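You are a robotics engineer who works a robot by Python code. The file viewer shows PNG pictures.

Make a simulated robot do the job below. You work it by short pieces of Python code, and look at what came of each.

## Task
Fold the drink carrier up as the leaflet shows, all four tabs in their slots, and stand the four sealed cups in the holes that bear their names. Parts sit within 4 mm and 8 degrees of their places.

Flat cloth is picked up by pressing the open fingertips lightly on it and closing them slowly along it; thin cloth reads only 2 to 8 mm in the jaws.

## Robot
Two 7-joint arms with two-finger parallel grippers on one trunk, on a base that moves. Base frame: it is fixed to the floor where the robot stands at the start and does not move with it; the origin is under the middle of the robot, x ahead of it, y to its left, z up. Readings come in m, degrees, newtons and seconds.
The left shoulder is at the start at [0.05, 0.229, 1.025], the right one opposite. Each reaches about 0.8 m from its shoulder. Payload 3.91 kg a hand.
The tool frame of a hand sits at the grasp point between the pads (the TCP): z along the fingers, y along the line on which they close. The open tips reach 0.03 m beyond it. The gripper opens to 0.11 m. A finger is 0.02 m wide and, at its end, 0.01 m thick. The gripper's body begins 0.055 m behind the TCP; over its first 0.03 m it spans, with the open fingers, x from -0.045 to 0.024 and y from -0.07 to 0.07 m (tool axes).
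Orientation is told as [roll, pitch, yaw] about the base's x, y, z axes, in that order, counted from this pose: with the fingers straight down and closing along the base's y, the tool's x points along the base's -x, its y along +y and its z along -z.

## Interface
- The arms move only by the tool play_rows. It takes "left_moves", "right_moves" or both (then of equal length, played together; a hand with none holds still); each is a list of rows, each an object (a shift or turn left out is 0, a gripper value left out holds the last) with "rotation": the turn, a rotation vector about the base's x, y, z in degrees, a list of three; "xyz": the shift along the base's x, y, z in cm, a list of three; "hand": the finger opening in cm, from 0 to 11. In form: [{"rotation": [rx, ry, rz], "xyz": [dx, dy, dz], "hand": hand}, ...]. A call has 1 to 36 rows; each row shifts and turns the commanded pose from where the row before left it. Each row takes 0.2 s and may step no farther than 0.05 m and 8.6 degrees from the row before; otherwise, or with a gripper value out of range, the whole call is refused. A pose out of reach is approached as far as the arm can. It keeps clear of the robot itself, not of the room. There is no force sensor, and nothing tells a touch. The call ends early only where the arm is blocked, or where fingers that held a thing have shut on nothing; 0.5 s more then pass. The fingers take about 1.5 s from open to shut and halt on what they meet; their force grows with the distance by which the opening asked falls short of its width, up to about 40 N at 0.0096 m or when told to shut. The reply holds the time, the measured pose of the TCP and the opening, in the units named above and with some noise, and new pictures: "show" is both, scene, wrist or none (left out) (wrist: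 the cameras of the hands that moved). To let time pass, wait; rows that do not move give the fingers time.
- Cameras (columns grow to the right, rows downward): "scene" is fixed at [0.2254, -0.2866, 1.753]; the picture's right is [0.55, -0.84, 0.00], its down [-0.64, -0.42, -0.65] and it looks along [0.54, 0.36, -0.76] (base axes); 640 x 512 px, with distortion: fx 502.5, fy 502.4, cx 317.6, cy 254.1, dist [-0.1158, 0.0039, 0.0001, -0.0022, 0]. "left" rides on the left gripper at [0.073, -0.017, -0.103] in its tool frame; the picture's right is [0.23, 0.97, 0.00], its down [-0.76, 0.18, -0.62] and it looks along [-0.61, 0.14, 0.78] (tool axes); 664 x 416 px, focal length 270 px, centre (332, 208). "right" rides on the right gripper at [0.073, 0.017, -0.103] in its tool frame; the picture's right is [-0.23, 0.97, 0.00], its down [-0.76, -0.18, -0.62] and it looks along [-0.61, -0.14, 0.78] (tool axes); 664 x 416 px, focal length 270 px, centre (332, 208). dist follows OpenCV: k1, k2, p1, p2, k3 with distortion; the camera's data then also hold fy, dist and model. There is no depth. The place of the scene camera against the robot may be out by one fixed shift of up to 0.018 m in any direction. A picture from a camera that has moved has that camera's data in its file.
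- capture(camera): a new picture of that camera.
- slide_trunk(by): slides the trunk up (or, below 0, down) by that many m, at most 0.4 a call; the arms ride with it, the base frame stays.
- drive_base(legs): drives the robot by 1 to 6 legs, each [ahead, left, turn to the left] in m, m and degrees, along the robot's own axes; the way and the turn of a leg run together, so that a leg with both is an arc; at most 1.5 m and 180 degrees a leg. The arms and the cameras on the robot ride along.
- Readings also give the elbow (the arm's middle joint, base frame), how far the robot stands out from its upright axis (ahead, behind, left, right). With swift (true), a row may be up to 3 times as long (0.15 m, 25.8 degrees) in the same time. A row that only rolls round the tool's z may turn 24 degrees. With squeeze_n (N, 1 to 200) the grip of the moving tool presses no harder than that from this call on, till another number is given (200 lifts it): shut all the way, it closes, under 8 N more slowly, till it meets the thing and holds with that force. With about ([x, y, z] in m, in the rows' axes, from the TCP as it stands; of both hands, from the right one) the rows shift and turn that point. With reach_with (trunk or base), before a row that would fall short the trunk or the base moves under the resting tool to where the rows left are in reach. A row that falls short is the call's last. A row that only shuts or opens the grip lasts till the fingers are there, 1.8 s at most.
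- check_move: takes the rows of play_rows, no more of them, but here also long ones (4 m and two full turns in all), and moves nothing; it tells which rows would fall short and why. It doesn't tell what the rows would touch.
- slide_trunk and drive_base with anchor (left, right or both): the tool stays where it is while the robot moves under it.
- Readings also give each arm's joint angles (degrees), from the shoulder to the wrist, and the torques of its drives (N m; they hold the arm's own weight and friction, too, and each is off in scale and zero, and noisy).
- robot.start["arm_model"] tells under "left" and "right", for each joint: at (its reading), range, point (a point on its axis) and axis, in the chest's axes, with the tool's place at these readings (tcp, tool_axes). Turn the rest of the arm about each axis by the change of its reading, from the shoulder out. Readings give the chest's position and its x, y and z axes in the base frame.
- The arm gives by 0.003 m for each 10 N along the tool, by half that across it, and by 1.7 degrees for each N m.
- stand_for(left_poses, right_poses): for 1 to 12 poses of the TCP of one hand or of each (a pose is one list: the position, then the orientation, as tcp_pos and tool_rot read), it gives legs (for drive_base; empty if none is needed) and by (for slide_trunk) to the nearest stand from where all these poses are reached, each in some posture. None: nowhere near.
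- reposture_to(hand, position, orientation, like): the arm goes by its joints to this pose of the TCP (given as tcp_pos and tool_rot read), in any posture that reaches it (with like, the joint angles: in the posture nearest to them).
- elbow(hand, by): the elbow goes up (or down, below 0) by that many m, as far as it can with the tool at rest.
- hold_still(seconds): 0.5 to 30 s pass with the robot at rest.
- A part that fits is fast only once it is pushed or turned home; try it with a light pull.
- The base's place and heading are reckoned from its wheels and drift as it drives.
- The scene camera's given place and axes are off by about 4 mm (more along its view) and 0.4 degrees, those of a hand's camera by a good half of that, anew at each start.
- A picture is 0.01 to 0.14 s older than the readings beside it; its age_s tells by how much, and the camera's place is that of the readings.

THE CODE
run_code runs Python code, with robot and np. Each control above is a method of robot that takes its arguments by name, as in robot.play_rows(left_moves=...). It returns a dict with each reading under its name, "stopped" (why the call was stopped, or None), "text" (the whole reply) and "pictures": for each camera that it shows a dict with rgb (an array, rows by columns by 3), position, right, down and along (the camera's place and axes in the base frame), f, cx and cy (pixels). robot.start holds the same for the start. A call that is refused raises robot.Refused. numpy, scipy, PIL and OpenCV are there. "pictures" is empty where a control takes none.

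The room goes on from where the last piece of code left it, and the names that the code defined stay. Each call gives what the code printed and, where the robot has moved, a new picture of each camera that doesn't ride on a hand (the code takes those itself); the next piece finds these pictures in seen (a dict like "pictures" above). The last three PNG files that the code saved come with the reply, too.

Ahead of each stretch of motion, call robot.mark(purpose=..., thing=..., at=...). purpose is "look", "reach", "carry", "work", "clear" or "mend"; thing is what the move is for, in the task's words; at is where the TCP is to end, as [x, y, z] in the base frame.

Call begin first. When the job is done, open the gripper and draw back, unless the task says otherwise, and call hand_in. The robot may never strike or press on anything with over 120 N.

Request:
begin()

```text
The code runs in /workdir/runs/start0.
t: 0.0
left_tcp_pos: [0.393, 0.2902, 1.0484]
left_tool_rot: [0.0, 0.0, 0.1]
left_opening: 0.11
left_joint angles: [115.7, 59.0, -82.2, 103.5, -68.5, 115.2, -129.7]
left_joint torques: [8.69, -3.16, 7.83, -0.06, -0.07, -0.04, 0.01]
left_elbow: [0.2071, 0.4842, 1.1053]
right_tcp_pos: [0.4056, -0.0946, 1.0876]
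right_tool_rot: [0.0, 0.0, 0.0]
right_opening: 0.1102
right_joint angles: [113.4, 25.9, -73.6, 91.0, -66.4, 114.8, -106.5]
right_joint torques: [11.95, -0.26, 5.04, -2.15, -0.03, -0.05, -0.05]
right_elbow: [0.3091, -0.3475, 1.1452]
trunk travel left (down, up): [-0.245, 0.258]
robot x, y, heading: [0.0006, 0.0034, 0.1]
stands out: [0.451, 0.295, 0.55, 0.415]
chest position: [-0.0004, -0.0005, 1.0256]
chest axes: [[1.0, 0.0, 0.0], [0.0, 1.0, 0.0], [0.0, 0.0, 1.0]]
at 0 s; pictures: scene
```

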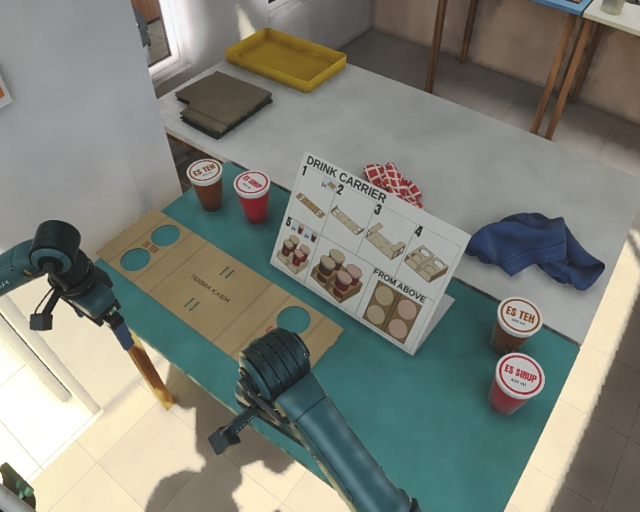

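```python
from PIL import Image
import cv2
print(robot.start.keys())
print(robot.start['arm_model'])
s=robot.start['pictures']['scene']
print({k:v for k,v in s.items() if k!='rgb'})
def zoom(p,box,name,k=4):
    im=Image.fromarray(p['rgb'] if isinstance(p,dict) else p).crop(box)
    im=im.resize((int(im.width*k),int(im.height*k)),Image.BICUBIC); im.save(name)
zoom(s,(260,140,480,370),'a.png',5)
L=robot.capture(camera='left')['pictures']['left']
R=robot.capture(camera='right')['pictures']['right']
zoom(L,(0,0,664,416),'b.png',2);zoom(R,(0,0,664,416),'c.png',2)
print({k:v for k,v in L.items() if k!='rgb'})
print({k:v for k,v in R.items() if k!='rgb'})
```

```text
dict_keys(['stopped', 'text', 't', 'left_tcp_pos', 'left_tool_rot', 'left_opening', 'left_joint angles', 'left_joint torques', 'left_elbow', 'right_tcp_pos', 'right_tool_rot', 'right_opening', 'right_joint angles', 'right_joint torques', 'right_elbow', 'trunk travel left (down, up)', 'robot x, y, heading', 'stands out', 'chest position', 'chest axes', 'pictures', 'arm_model'])
{'left': {'at': [115.73, 59.03, -82.21, 103.48, -68.49, 115.16, -129.73], 'range': [[-66.0, 170.0], [-23.0, 147.0], [-147.0, 147.0], [2.0, 144.0], [-164.0, 164.0], [-115.0, 115.0], [-172.0, 172.0]], 'point': [[0.05, 0.1646, 0.0], [0.05, 0.229, 0.0], [0.0931, 0.3087, 0.0208], [0.2079, 0.4846, 0.0791], [0.2757, 0.4321, 0.1265], [0.3938, 0.2902, 0.2133], [0.3938, 0.2902, 0.1583]], 'axis': [[0.0, -1.0, 0.0], [-0.4341, 0.0, 0.9009], [-0.4636, -0.8574, -0.2234], [0.5348, -0.0698, -0.8421], [-0.5789, 0.6957, -0.4253], [0.7687, 0.6396, -0.0002], [0.0, 0.0003, 1.0]], 'slides': [False, False, False, False, False, False, False], 'tcp': [0.3938, 0.2901, 0.0233], 'tool_axes': [[-1.0, -0.0005, 0.0], [-0.0005, 1.0, -0.0003], [0.0, -0.0003, -1.0]]}, 'right':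 {'at': [113.36, 25.94, -73.61, 90.99, -66.39, 114.78, -106.55], 'range': [[-66.0, 170.0], [-23.0, 147.0], [-147.0, 147.0], [2.0, 144.0], [-164.0, 164.0], [-115.0, 115.0], [-172.0, 172.0]], 'point': [[0.05, -0.1646, 0.0], [0.05, -0.229, 0.0], [0.1268, -0.2697, 0.0332], [0.3114, -0.3473, 0.119], [0.3529, -0.2723, 0.1666], [0.4057, -0.0948, 0.2521], [0.4057, -0.0948, 0.1971]], 'axis': [[0.0, -1.0, 0.0], [0.3965, 0.0, -0.918], [0.8256, -0.4374, 0.3565], [-0.4937, -0.2538, 0.8318], [0.259, 0.8701, 0.4193], [-0.9584, 0.2854, -0.0002], [0.0002, 0.0001, -1.0]], 'slides': [False, False, False, False, False, False, False], 'tcp': [0.4057, -0.0947, 0.0621], 'tool_axes': [[-1.0, 0.0006, -0.0002], [0.0006, 1.0, 0.0001], [0.0002, 0.0001, -1.0]]}}
{'position': array([ 0.2254, -0.2866,  1.753 ]), 'right': array([ 0.5486, -0.8361,  0.    ]), 'down': array([-0.6365, -0.4176, -0.6484]), 'along': array([ 0.5421,  0.3557, -0.7613]), 'f': 502.5, 'cx': 317.6, 'cy': 254.1, 'fy': 502.4, 'dist': array([-1.158e-01,  3.900e-03,  1.000e-04, -2.200e-03,  0.000e+00]), 'model': 'radial', 'age_s': 0.024}
{'position': array([0.3195, 0.2721, 1.1519]), 'right': array([-2.270e-01,  9.739e-01, -4.000e-04]), 'down': array([0.7613, 0.1777, 0.6235]), 'along': array([ 0.6074,  0.1413, -0.7817]), 'f': 270.2, 'cx': 332.0, 'cy': 208.0, 'age_s': 0.018}
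{'position': array([ 0.3326, -0.0765,  1.1893]), 'right': array([2.286e-01, 9.735e-01, 9.000e-04]), 'down': array([ 0.7612, -0.1793,  0.6233]), 'along': array([ 0.607 , -0.1418, -0.7819]), 'f': 270.2, 'cx': 332.0, 'cy': 208.0, 'age_s': 0.025}
at 0 s; pictures: a.png, b.png, c.png
```

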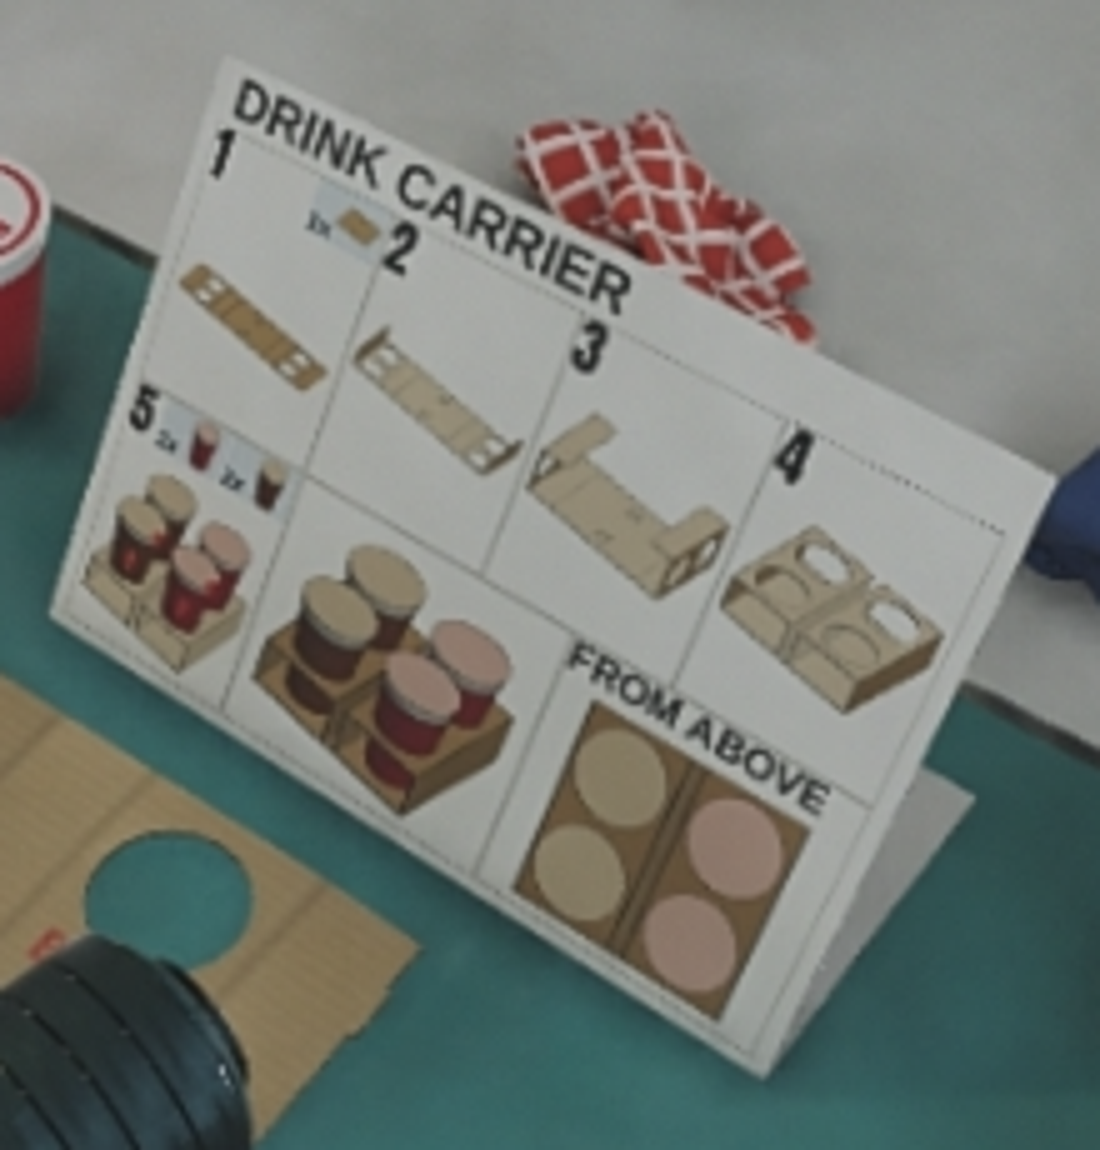

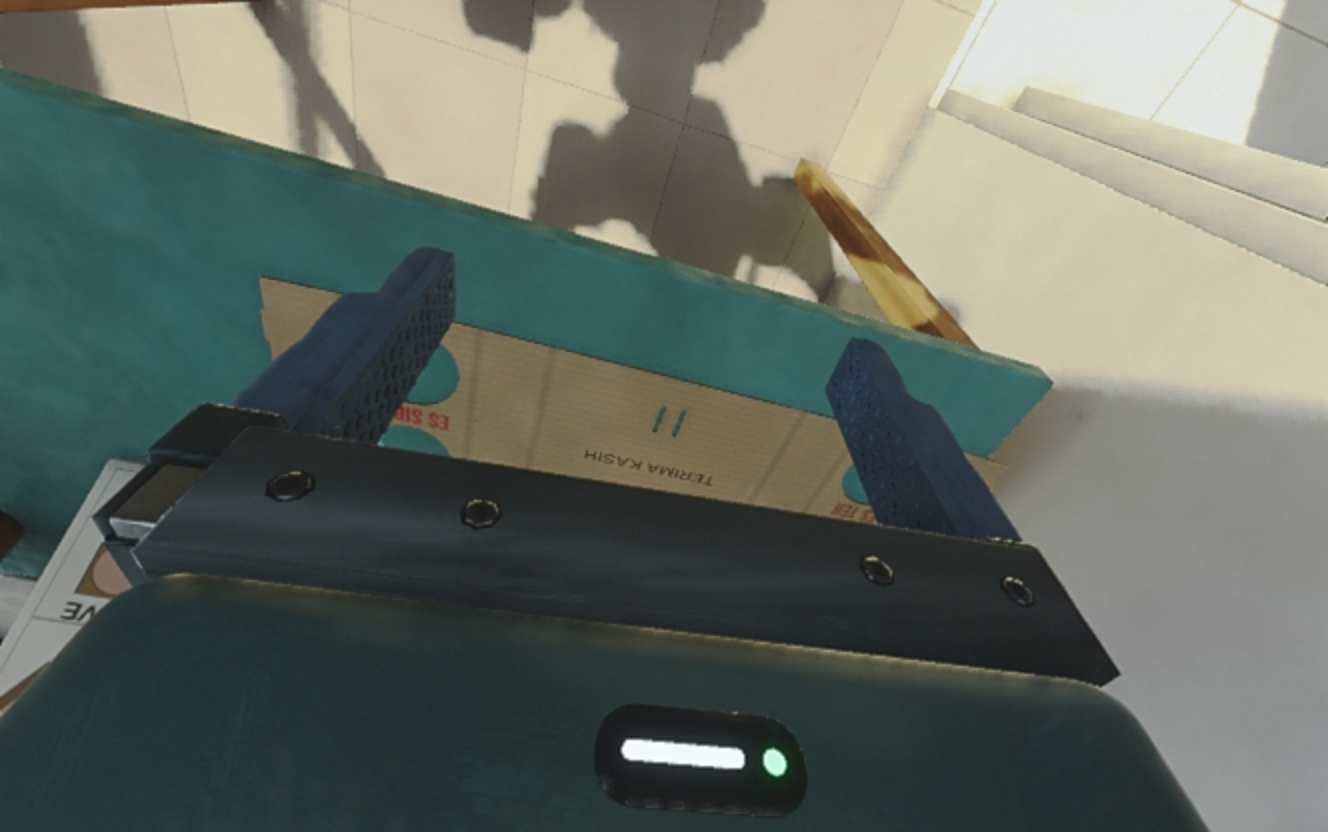

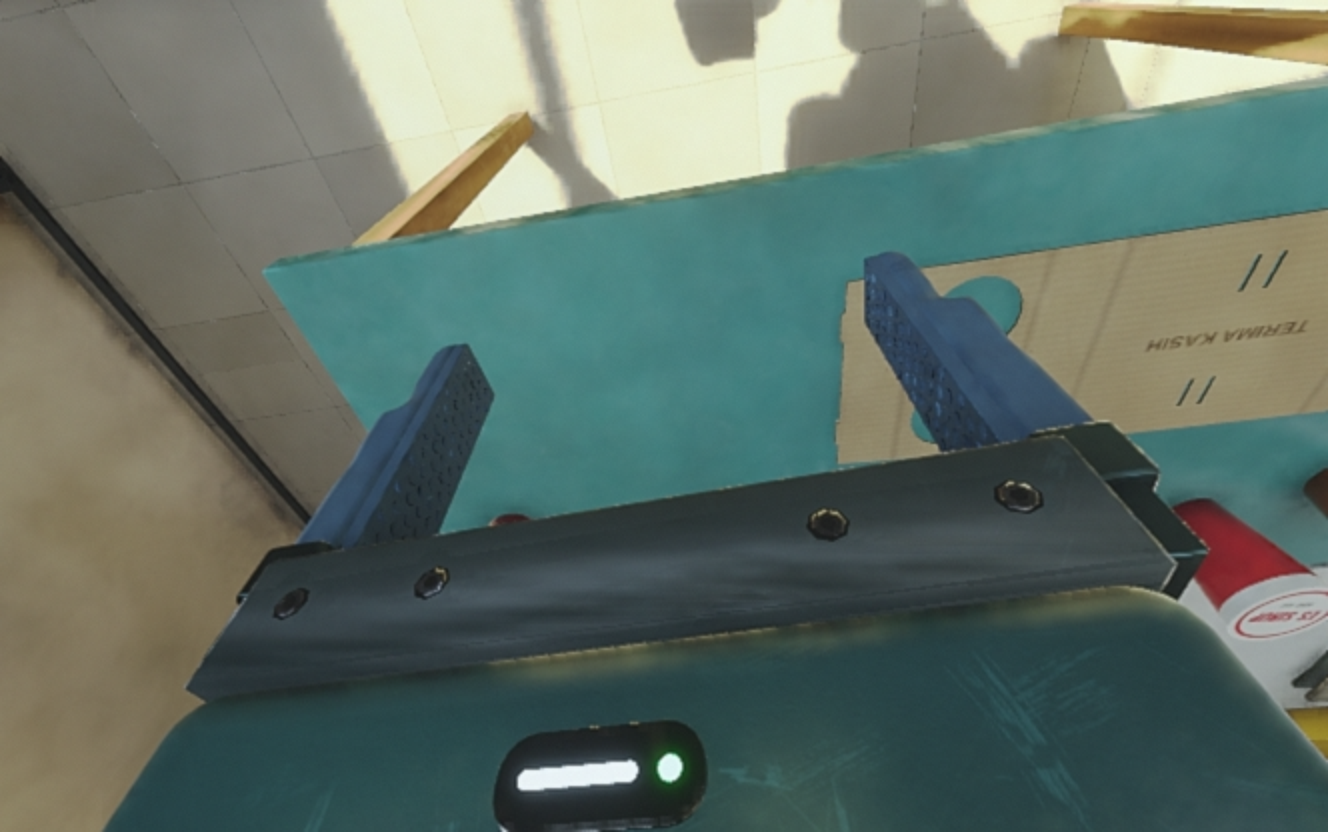

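```python
def cap(cam,n=6):
    ps=[robot.capture(camera=cam)['pictures'][cam] for i in range(n)]
    p=dict(ps[-1]); p['rgb']=np.clip(np.mean([q['rgb'].astype(float) for q in ps],0)+.5,0,255).astype(np.uint8)
    for k in ['position','right','down','along']: p[k]=np.mean([q[k] for q in ps],0)
    return p
S0=cap('scene',10);L0=cap('left');R0=cap('right')
zoom(S0,(80,190,360,380),'a.png',5)
# rectified leaflet
src=np.float32([[305,151.5],[471.5,234.5],[412.8,355.7],[270,263]])
H=cv2.getPerspectiveTransform(src,np.float32([[0,0],[1500,0],[1500,1060],[0,1060]]))
Image.fromarray(cv2.warpPerspective(S0['rgb'],H,(1500,1060),flags=cv2.INTER_LANCZOS4)).save('b.png')
zoom(S0,(0,0,640,512),'c.png',2.2)
```

```text
at 0 s; pictures: a.png, b.png, c.png
```

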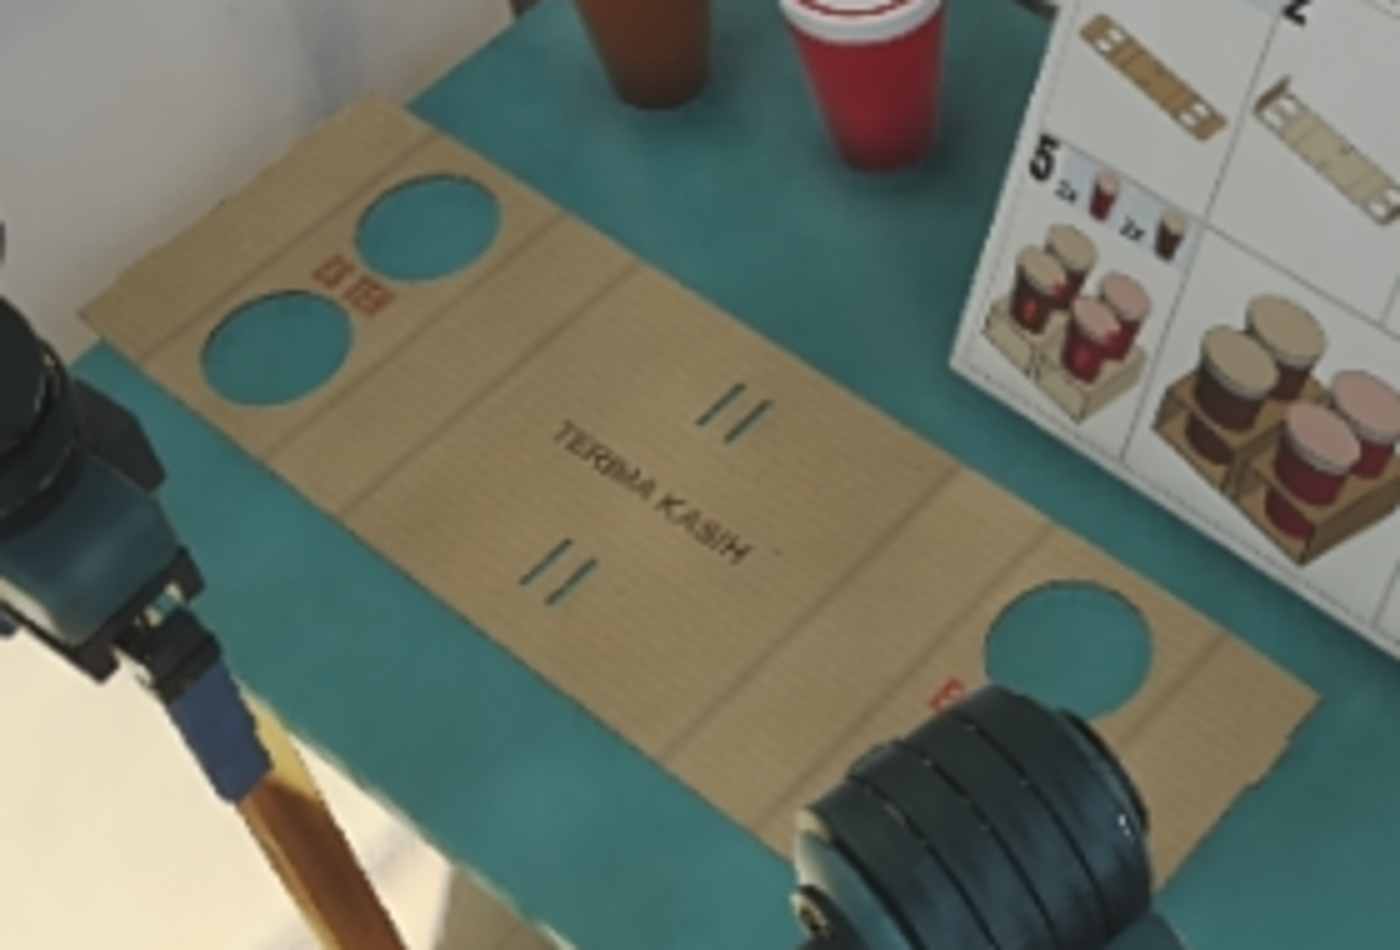

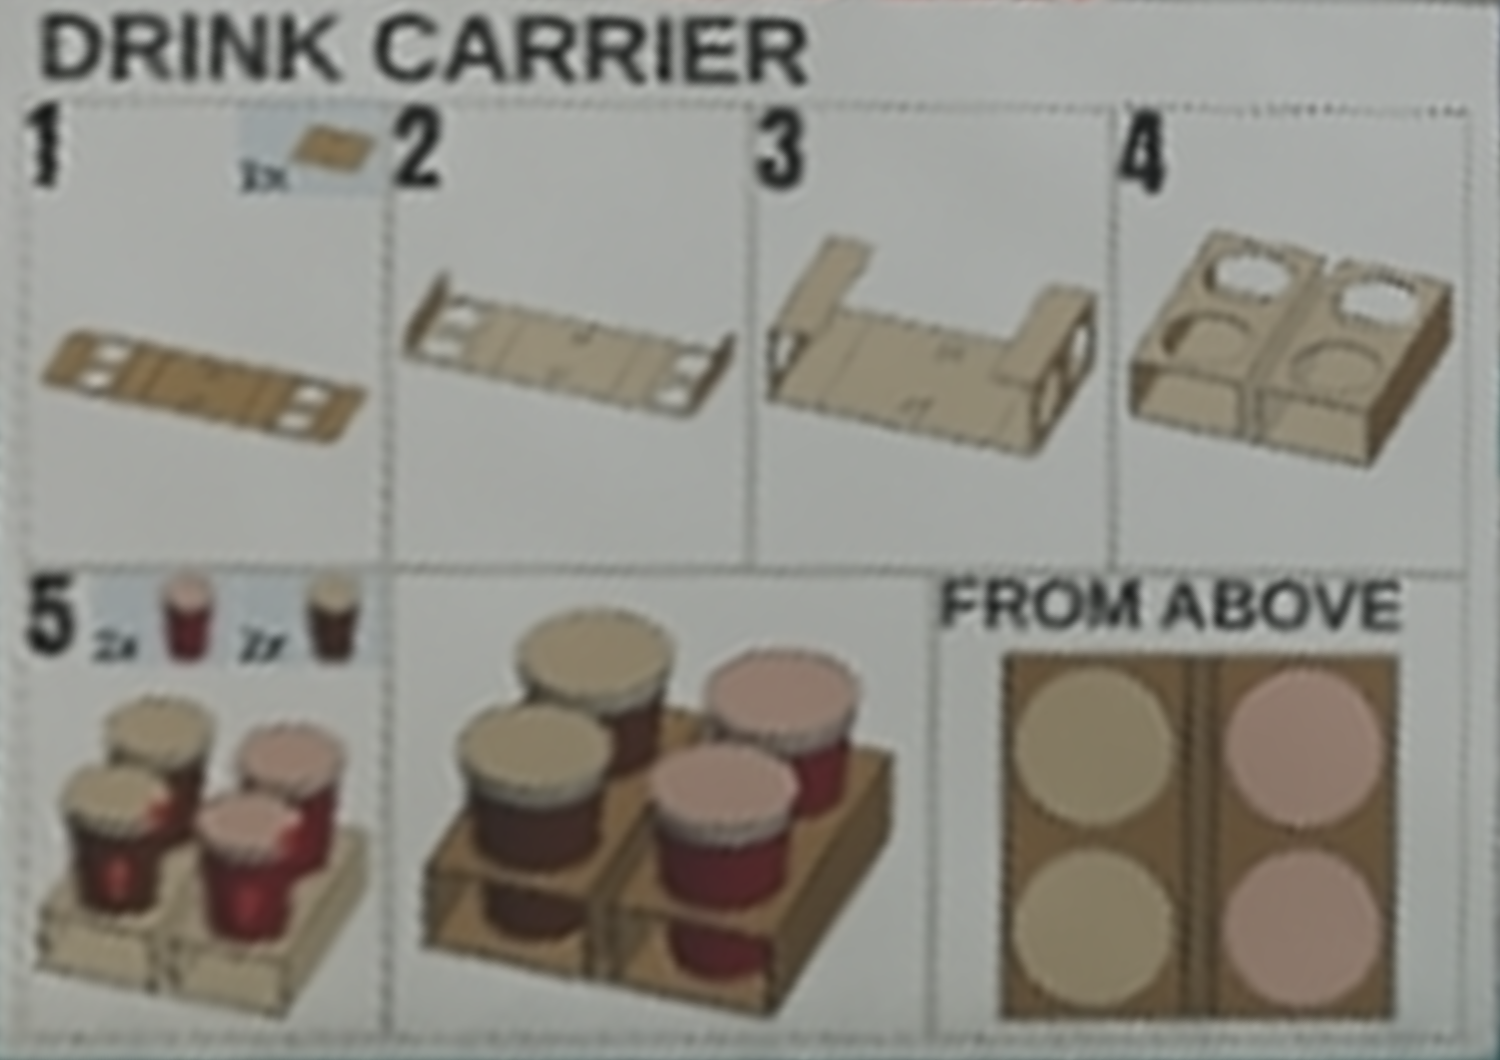

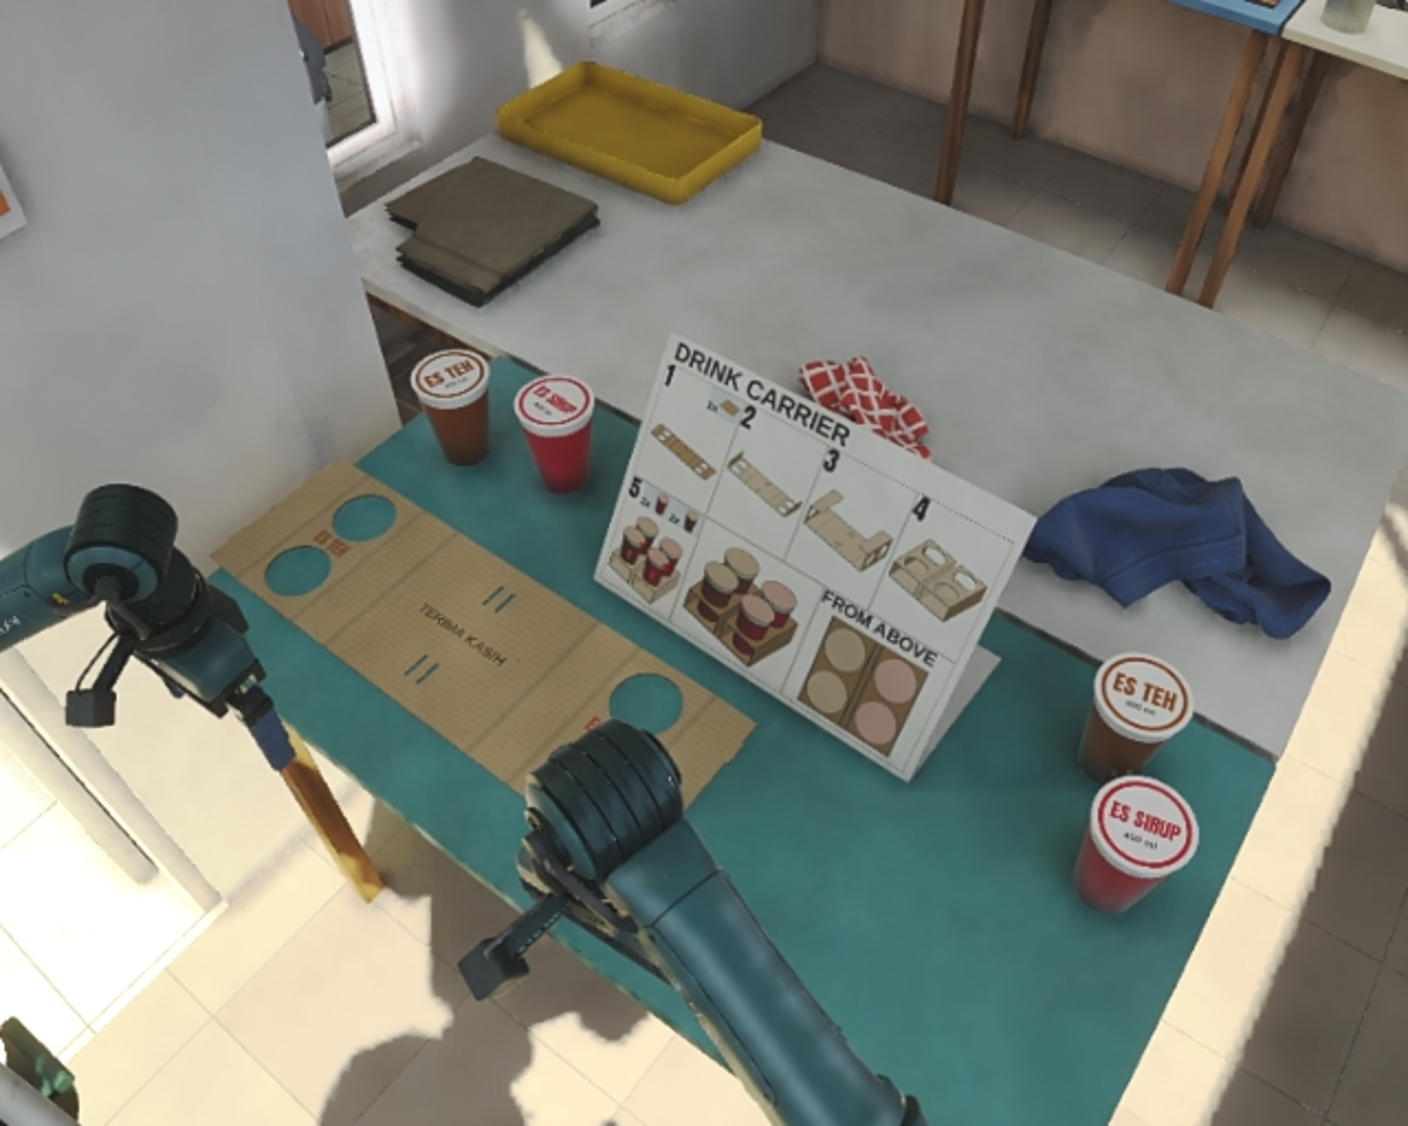

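```python
np.set_printoptions(precision=4,suppress=True,linewidth=150)
def Kd(p):
    K=np.array([[p['f'],0,p['cx']],[0,p.get('fy',p['f']),p['cy']],[0,0,1.]]); d=np.array(p.get('dist',np.zeros(5)),float); return K,d
def Rc(p): return np.array([p['right'],p['down'],p['along']])
def ray(p,uv):
    K,d=Kd(p); n=cv2.undistortPointsIter(np.array(uv,float).reshape(1,1,2),K,d,None,None,(3,50,1e-9)).ravel()
    v=Rc(p).T@np.array([n[0],n[1],1]); return np.array(p['position']),v/np.linalg.norm(v)
def proj(p,X):
    X=np.array(X,float); K,d=Kd(p); c=(X.reshape(-1,3)-p['position'])@Rc(p).T
    x=c[:,0]/c[:,2];y=c[:,1]/c[:,2];r2=x*x+y*y
    k=1+d[0]*r2+d[1]*r2**2+d[4]*r2**3
    xd=x*k+2*d[2]*x*y+d[3]*(r2+2*x*x); yd=y*k+d[2]*(r2+2*y*y)+2*d[3]*x*y
    o=np.stack([K[0,0]*xd+K[0,2],K[1,1]*yd+K[1,2]],-1); o[c[:,2]<=0.005]=-1e4
    return o.reshape(X.shape[:-1]+(2,))
def onz(p,uv,z):
    o,v=ray(p,uv); return o+v*(z-o[2])/v[2]
def tri(obs):
    A=np.zeros((3,3));b=np.zeros(3);rs=[ray(p,uv) for p,uv in obs]
    for o,v in rs:
        M=np.eye(3)-np.outer(v,v);A+=M;b+=M@o
    X=np.linalg.solve(A,b)
    return X,[round(float(np.linalg.norm(np.cross(X-o,v))),4) for o,v in rs]
def Z(x,y,box,k): return (box[0]+x/k-.5,box[1]+y/k-.5)
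sb=(80,190)
pairs={'near right slot':[(S0,Z(571,582,sb,5)),(L0,Z(659,419,(0,0),2)),(R0,Z(1251,273,(0,0),2))],
'near left slot':[(S0,Z(546,563,sb,5)),(L0,Z(679,423,(0,0),2)),(R0,Z(1276,269,(0,0),2))],
'far right slot':[(S0,Z(749,421,sb,5)),(R0,Z(1186,392,(0,0),2))],
'far right corner':[(S0,Z(1323,697,sb,5)),(R0,Z(838,464,(0,0),2))],
'near right corner':[(L0,Z(260,277,(0,0),2)),(R0,Z(847,282,(0,0),2))],
'near left corner':[(S0,Z(77,315,sb,5)),(L0,Z(1009,465,(0,0),2))]}
for k,v in pairs.items(): print(k,*tri(v))
for k,v in list(pairs.items())[:2]: print(k,*tri(v[1:]))
```

```text
near right slot [0.6206 0.3354 0.7741] [0.0099, 0.0032, 0.0084]
near left slot [0.6221 0.3541 0.773 ] [0.0105, 0.0035, 0.0088]
far right slot [0.7424 0.3262 0.7755] [0.0097, 0.0097]
far right corner [0.7879 0.0125 0.7427] [0.0057, 0.0057]
near right corner [0.5468 0.0236 0.7827] [0.0, 0.0]
near left corner [0.6226 0.7089 0.7346] [0.0067, 0.0067]
near right slot [0.6103 0.3342 0.784 ] [0.0012, 0.0012]
near left slot [0.6113 0.3526 0.7833] [0.0013, 0.0013]
at 0 s; pictures: none, as the robot has not moved
```

```python
from PIL import ImageDraw
def top(p,z,x0,x1,y0,y1,res=0.0005,grid=0.05,name=None):
    # up = +x, left = +y
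    xs=np.arange(x1,x0,-res);ys=np.arange(y1,y0,-res)
    X,Y=np.meshgrid(xs,ys,indexing='ij')
    uv=proj(p,np.stack([X,Y,np.full_like(X,z)],-1)).astype(np.float32)
    a=cv2.remap(p['rgb'],uv[...,0],uv[...,1],cv2.INTER_CUBIC)
    im=Image.fromarray(a)
    if grid:
        d=ImageDraw.Draw(im)
        for x in np.arange(np.ceil(x0/grid)*grid,x1,grid):
            r=(x1-x)/res; d.line([(0,r),(12,r)],fill=(255,255,0)); d.text((14,r-5),'%.2f'%x,fill=(255,255,0))
            for y in np.arange(np.ceil(y0/grid)*grid,y1,grid):
                c=(y1-y)/res; d.line([(c-3,r),(c+3,r)],fill=(255,255,0));d.line([(c,r-3),(c,r+3)],fill=(255,255,0))
        for y in np.arange(np.ceil(y0/grid)*grid,y1,grid):
            c=(y1-y)/res; d.text((c-10,2),'%.2f'%y,fill=(255,255,0))
    if name: im.save(name)
    return im
top(S0,0.783,0.42,0.90,-0.05,0.75,name='a.png');top(L0,0.783,0.42,0.90,-0.05,0.75,name='b.png');top(R0,0.783,0.42,0.90,-0.05,0.75,name='c.png')
```

```text
at 0 s; pictures: a.png, b.png, c.png
```

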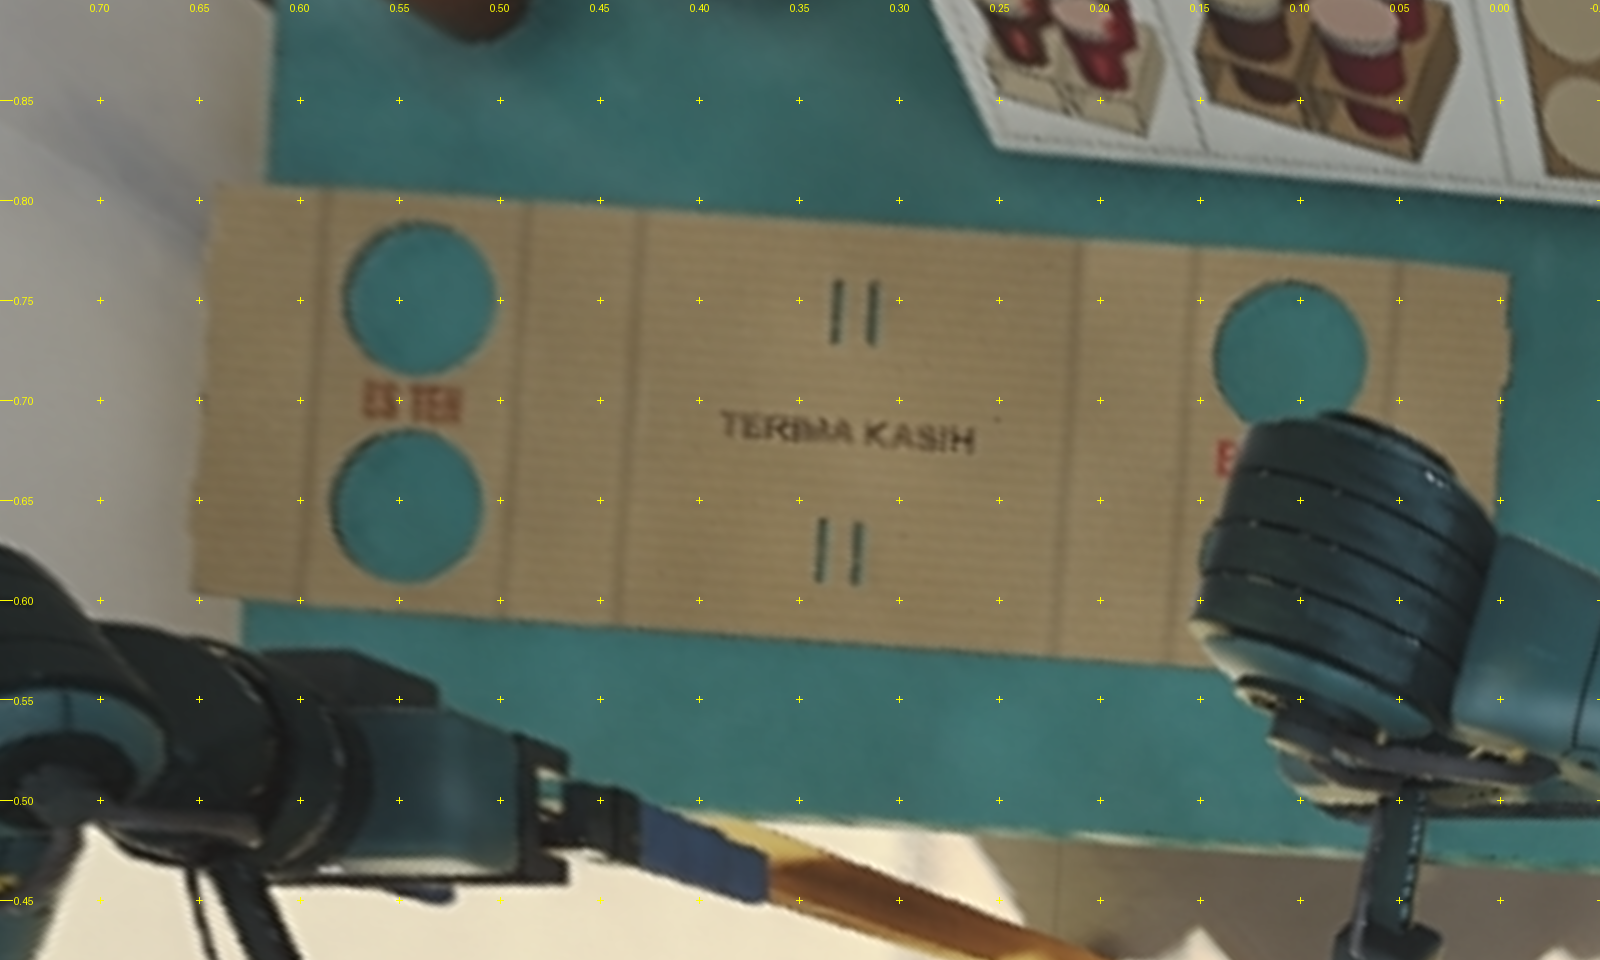

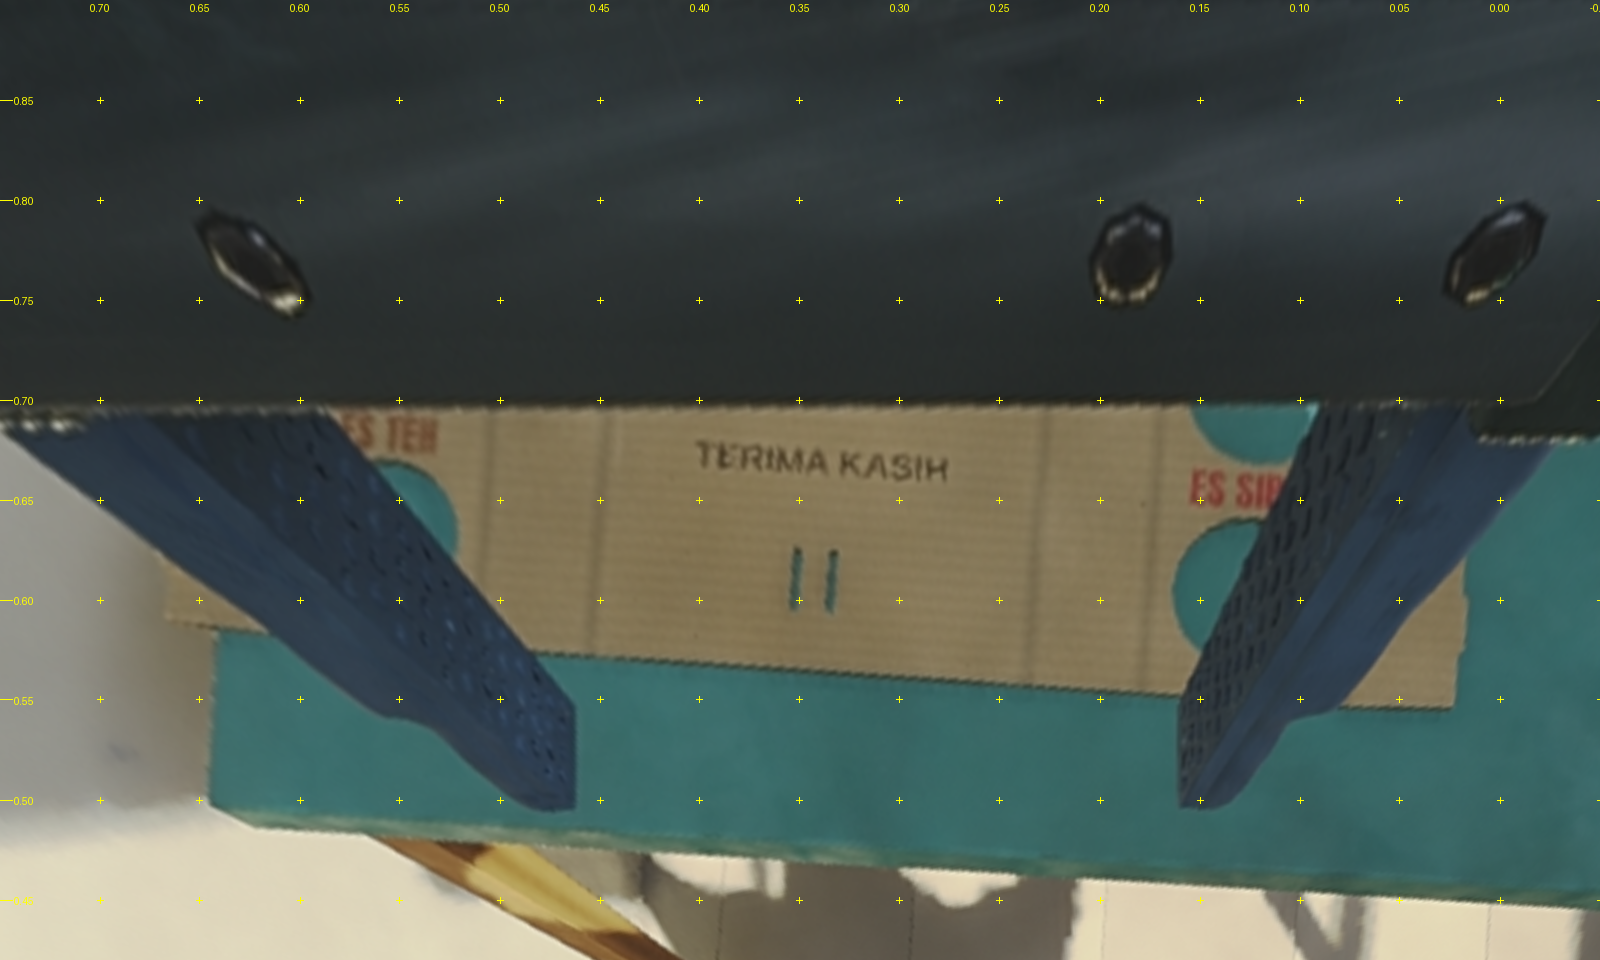

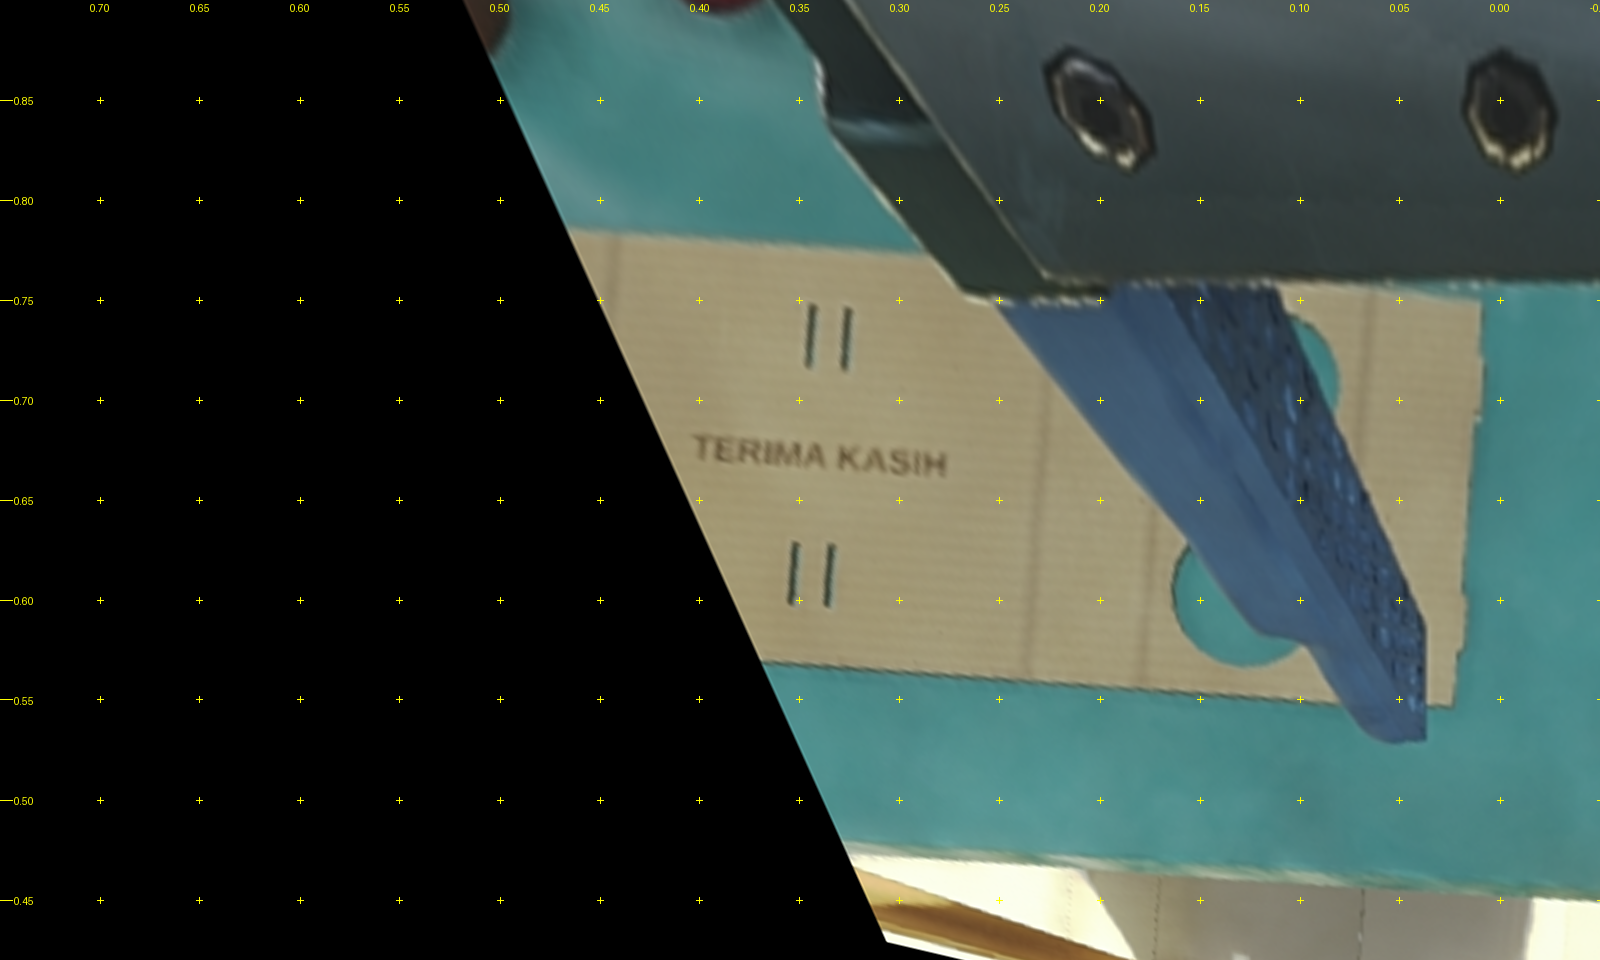

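```python
from scipy.spatial.transform import Rotation as Rot
from scipy.optimize import least_squares
for uv in [(930,108),(880,205),(850,258)]: print('wall',onz(L0,Z(*uv,(0,0),2),0))
for uv in [(225,905),(290,860)]: print('wall s',onz(S0,Z(*uv,(0,0),2.2),0))
print('leg',onz(L0,Z(803,160,(0,0),2),0),onz(R0,Z(1063,18,(0,0),2),0),onz(S0,Z(372,902,(0,0),2.2),0),onz(R0,Z(525,115,(0,0),2),0))
print('table corners',onz(L0,Z(1053,383,(0,0),2),.781),onz(R0,Z(263,271,(0,0),2),.781))
top(S0,0.781,0.35,1.25,-0.6,0.8,res=0.001,grid=0.1,name='a.png')
zoom(S0,(170,140,300,240),'b.png',10)
zoom(S0,(470,285,570,425),'c.png',8)
r=robot.check_move(left_moves=[{'xyz':[0,0,-1]}]);print(r['text'])
```

```text
wall [0.381  0.7955 0.    ]
wall [ 0.5646  0.7873 -0.    ]
wall [0.6843 0.7762 0.    ]
wall s [0.3947 0.7822 0.    ]
wall s [0.5181 0.75   0.    ]
leg [0.5197 0.5984 0.    ] [0.537  0.6013 0.    ] [0.5434 0.5782 0.    ] [ 0.4614 -0.3856  0.    ]
table corners [0.4986 0.6467 0.781 ] [ 0.4319 -0.4275  0.781 ]
every row is in reach
at 0 s; pictures: scene, a.png, b.png, c.png
```

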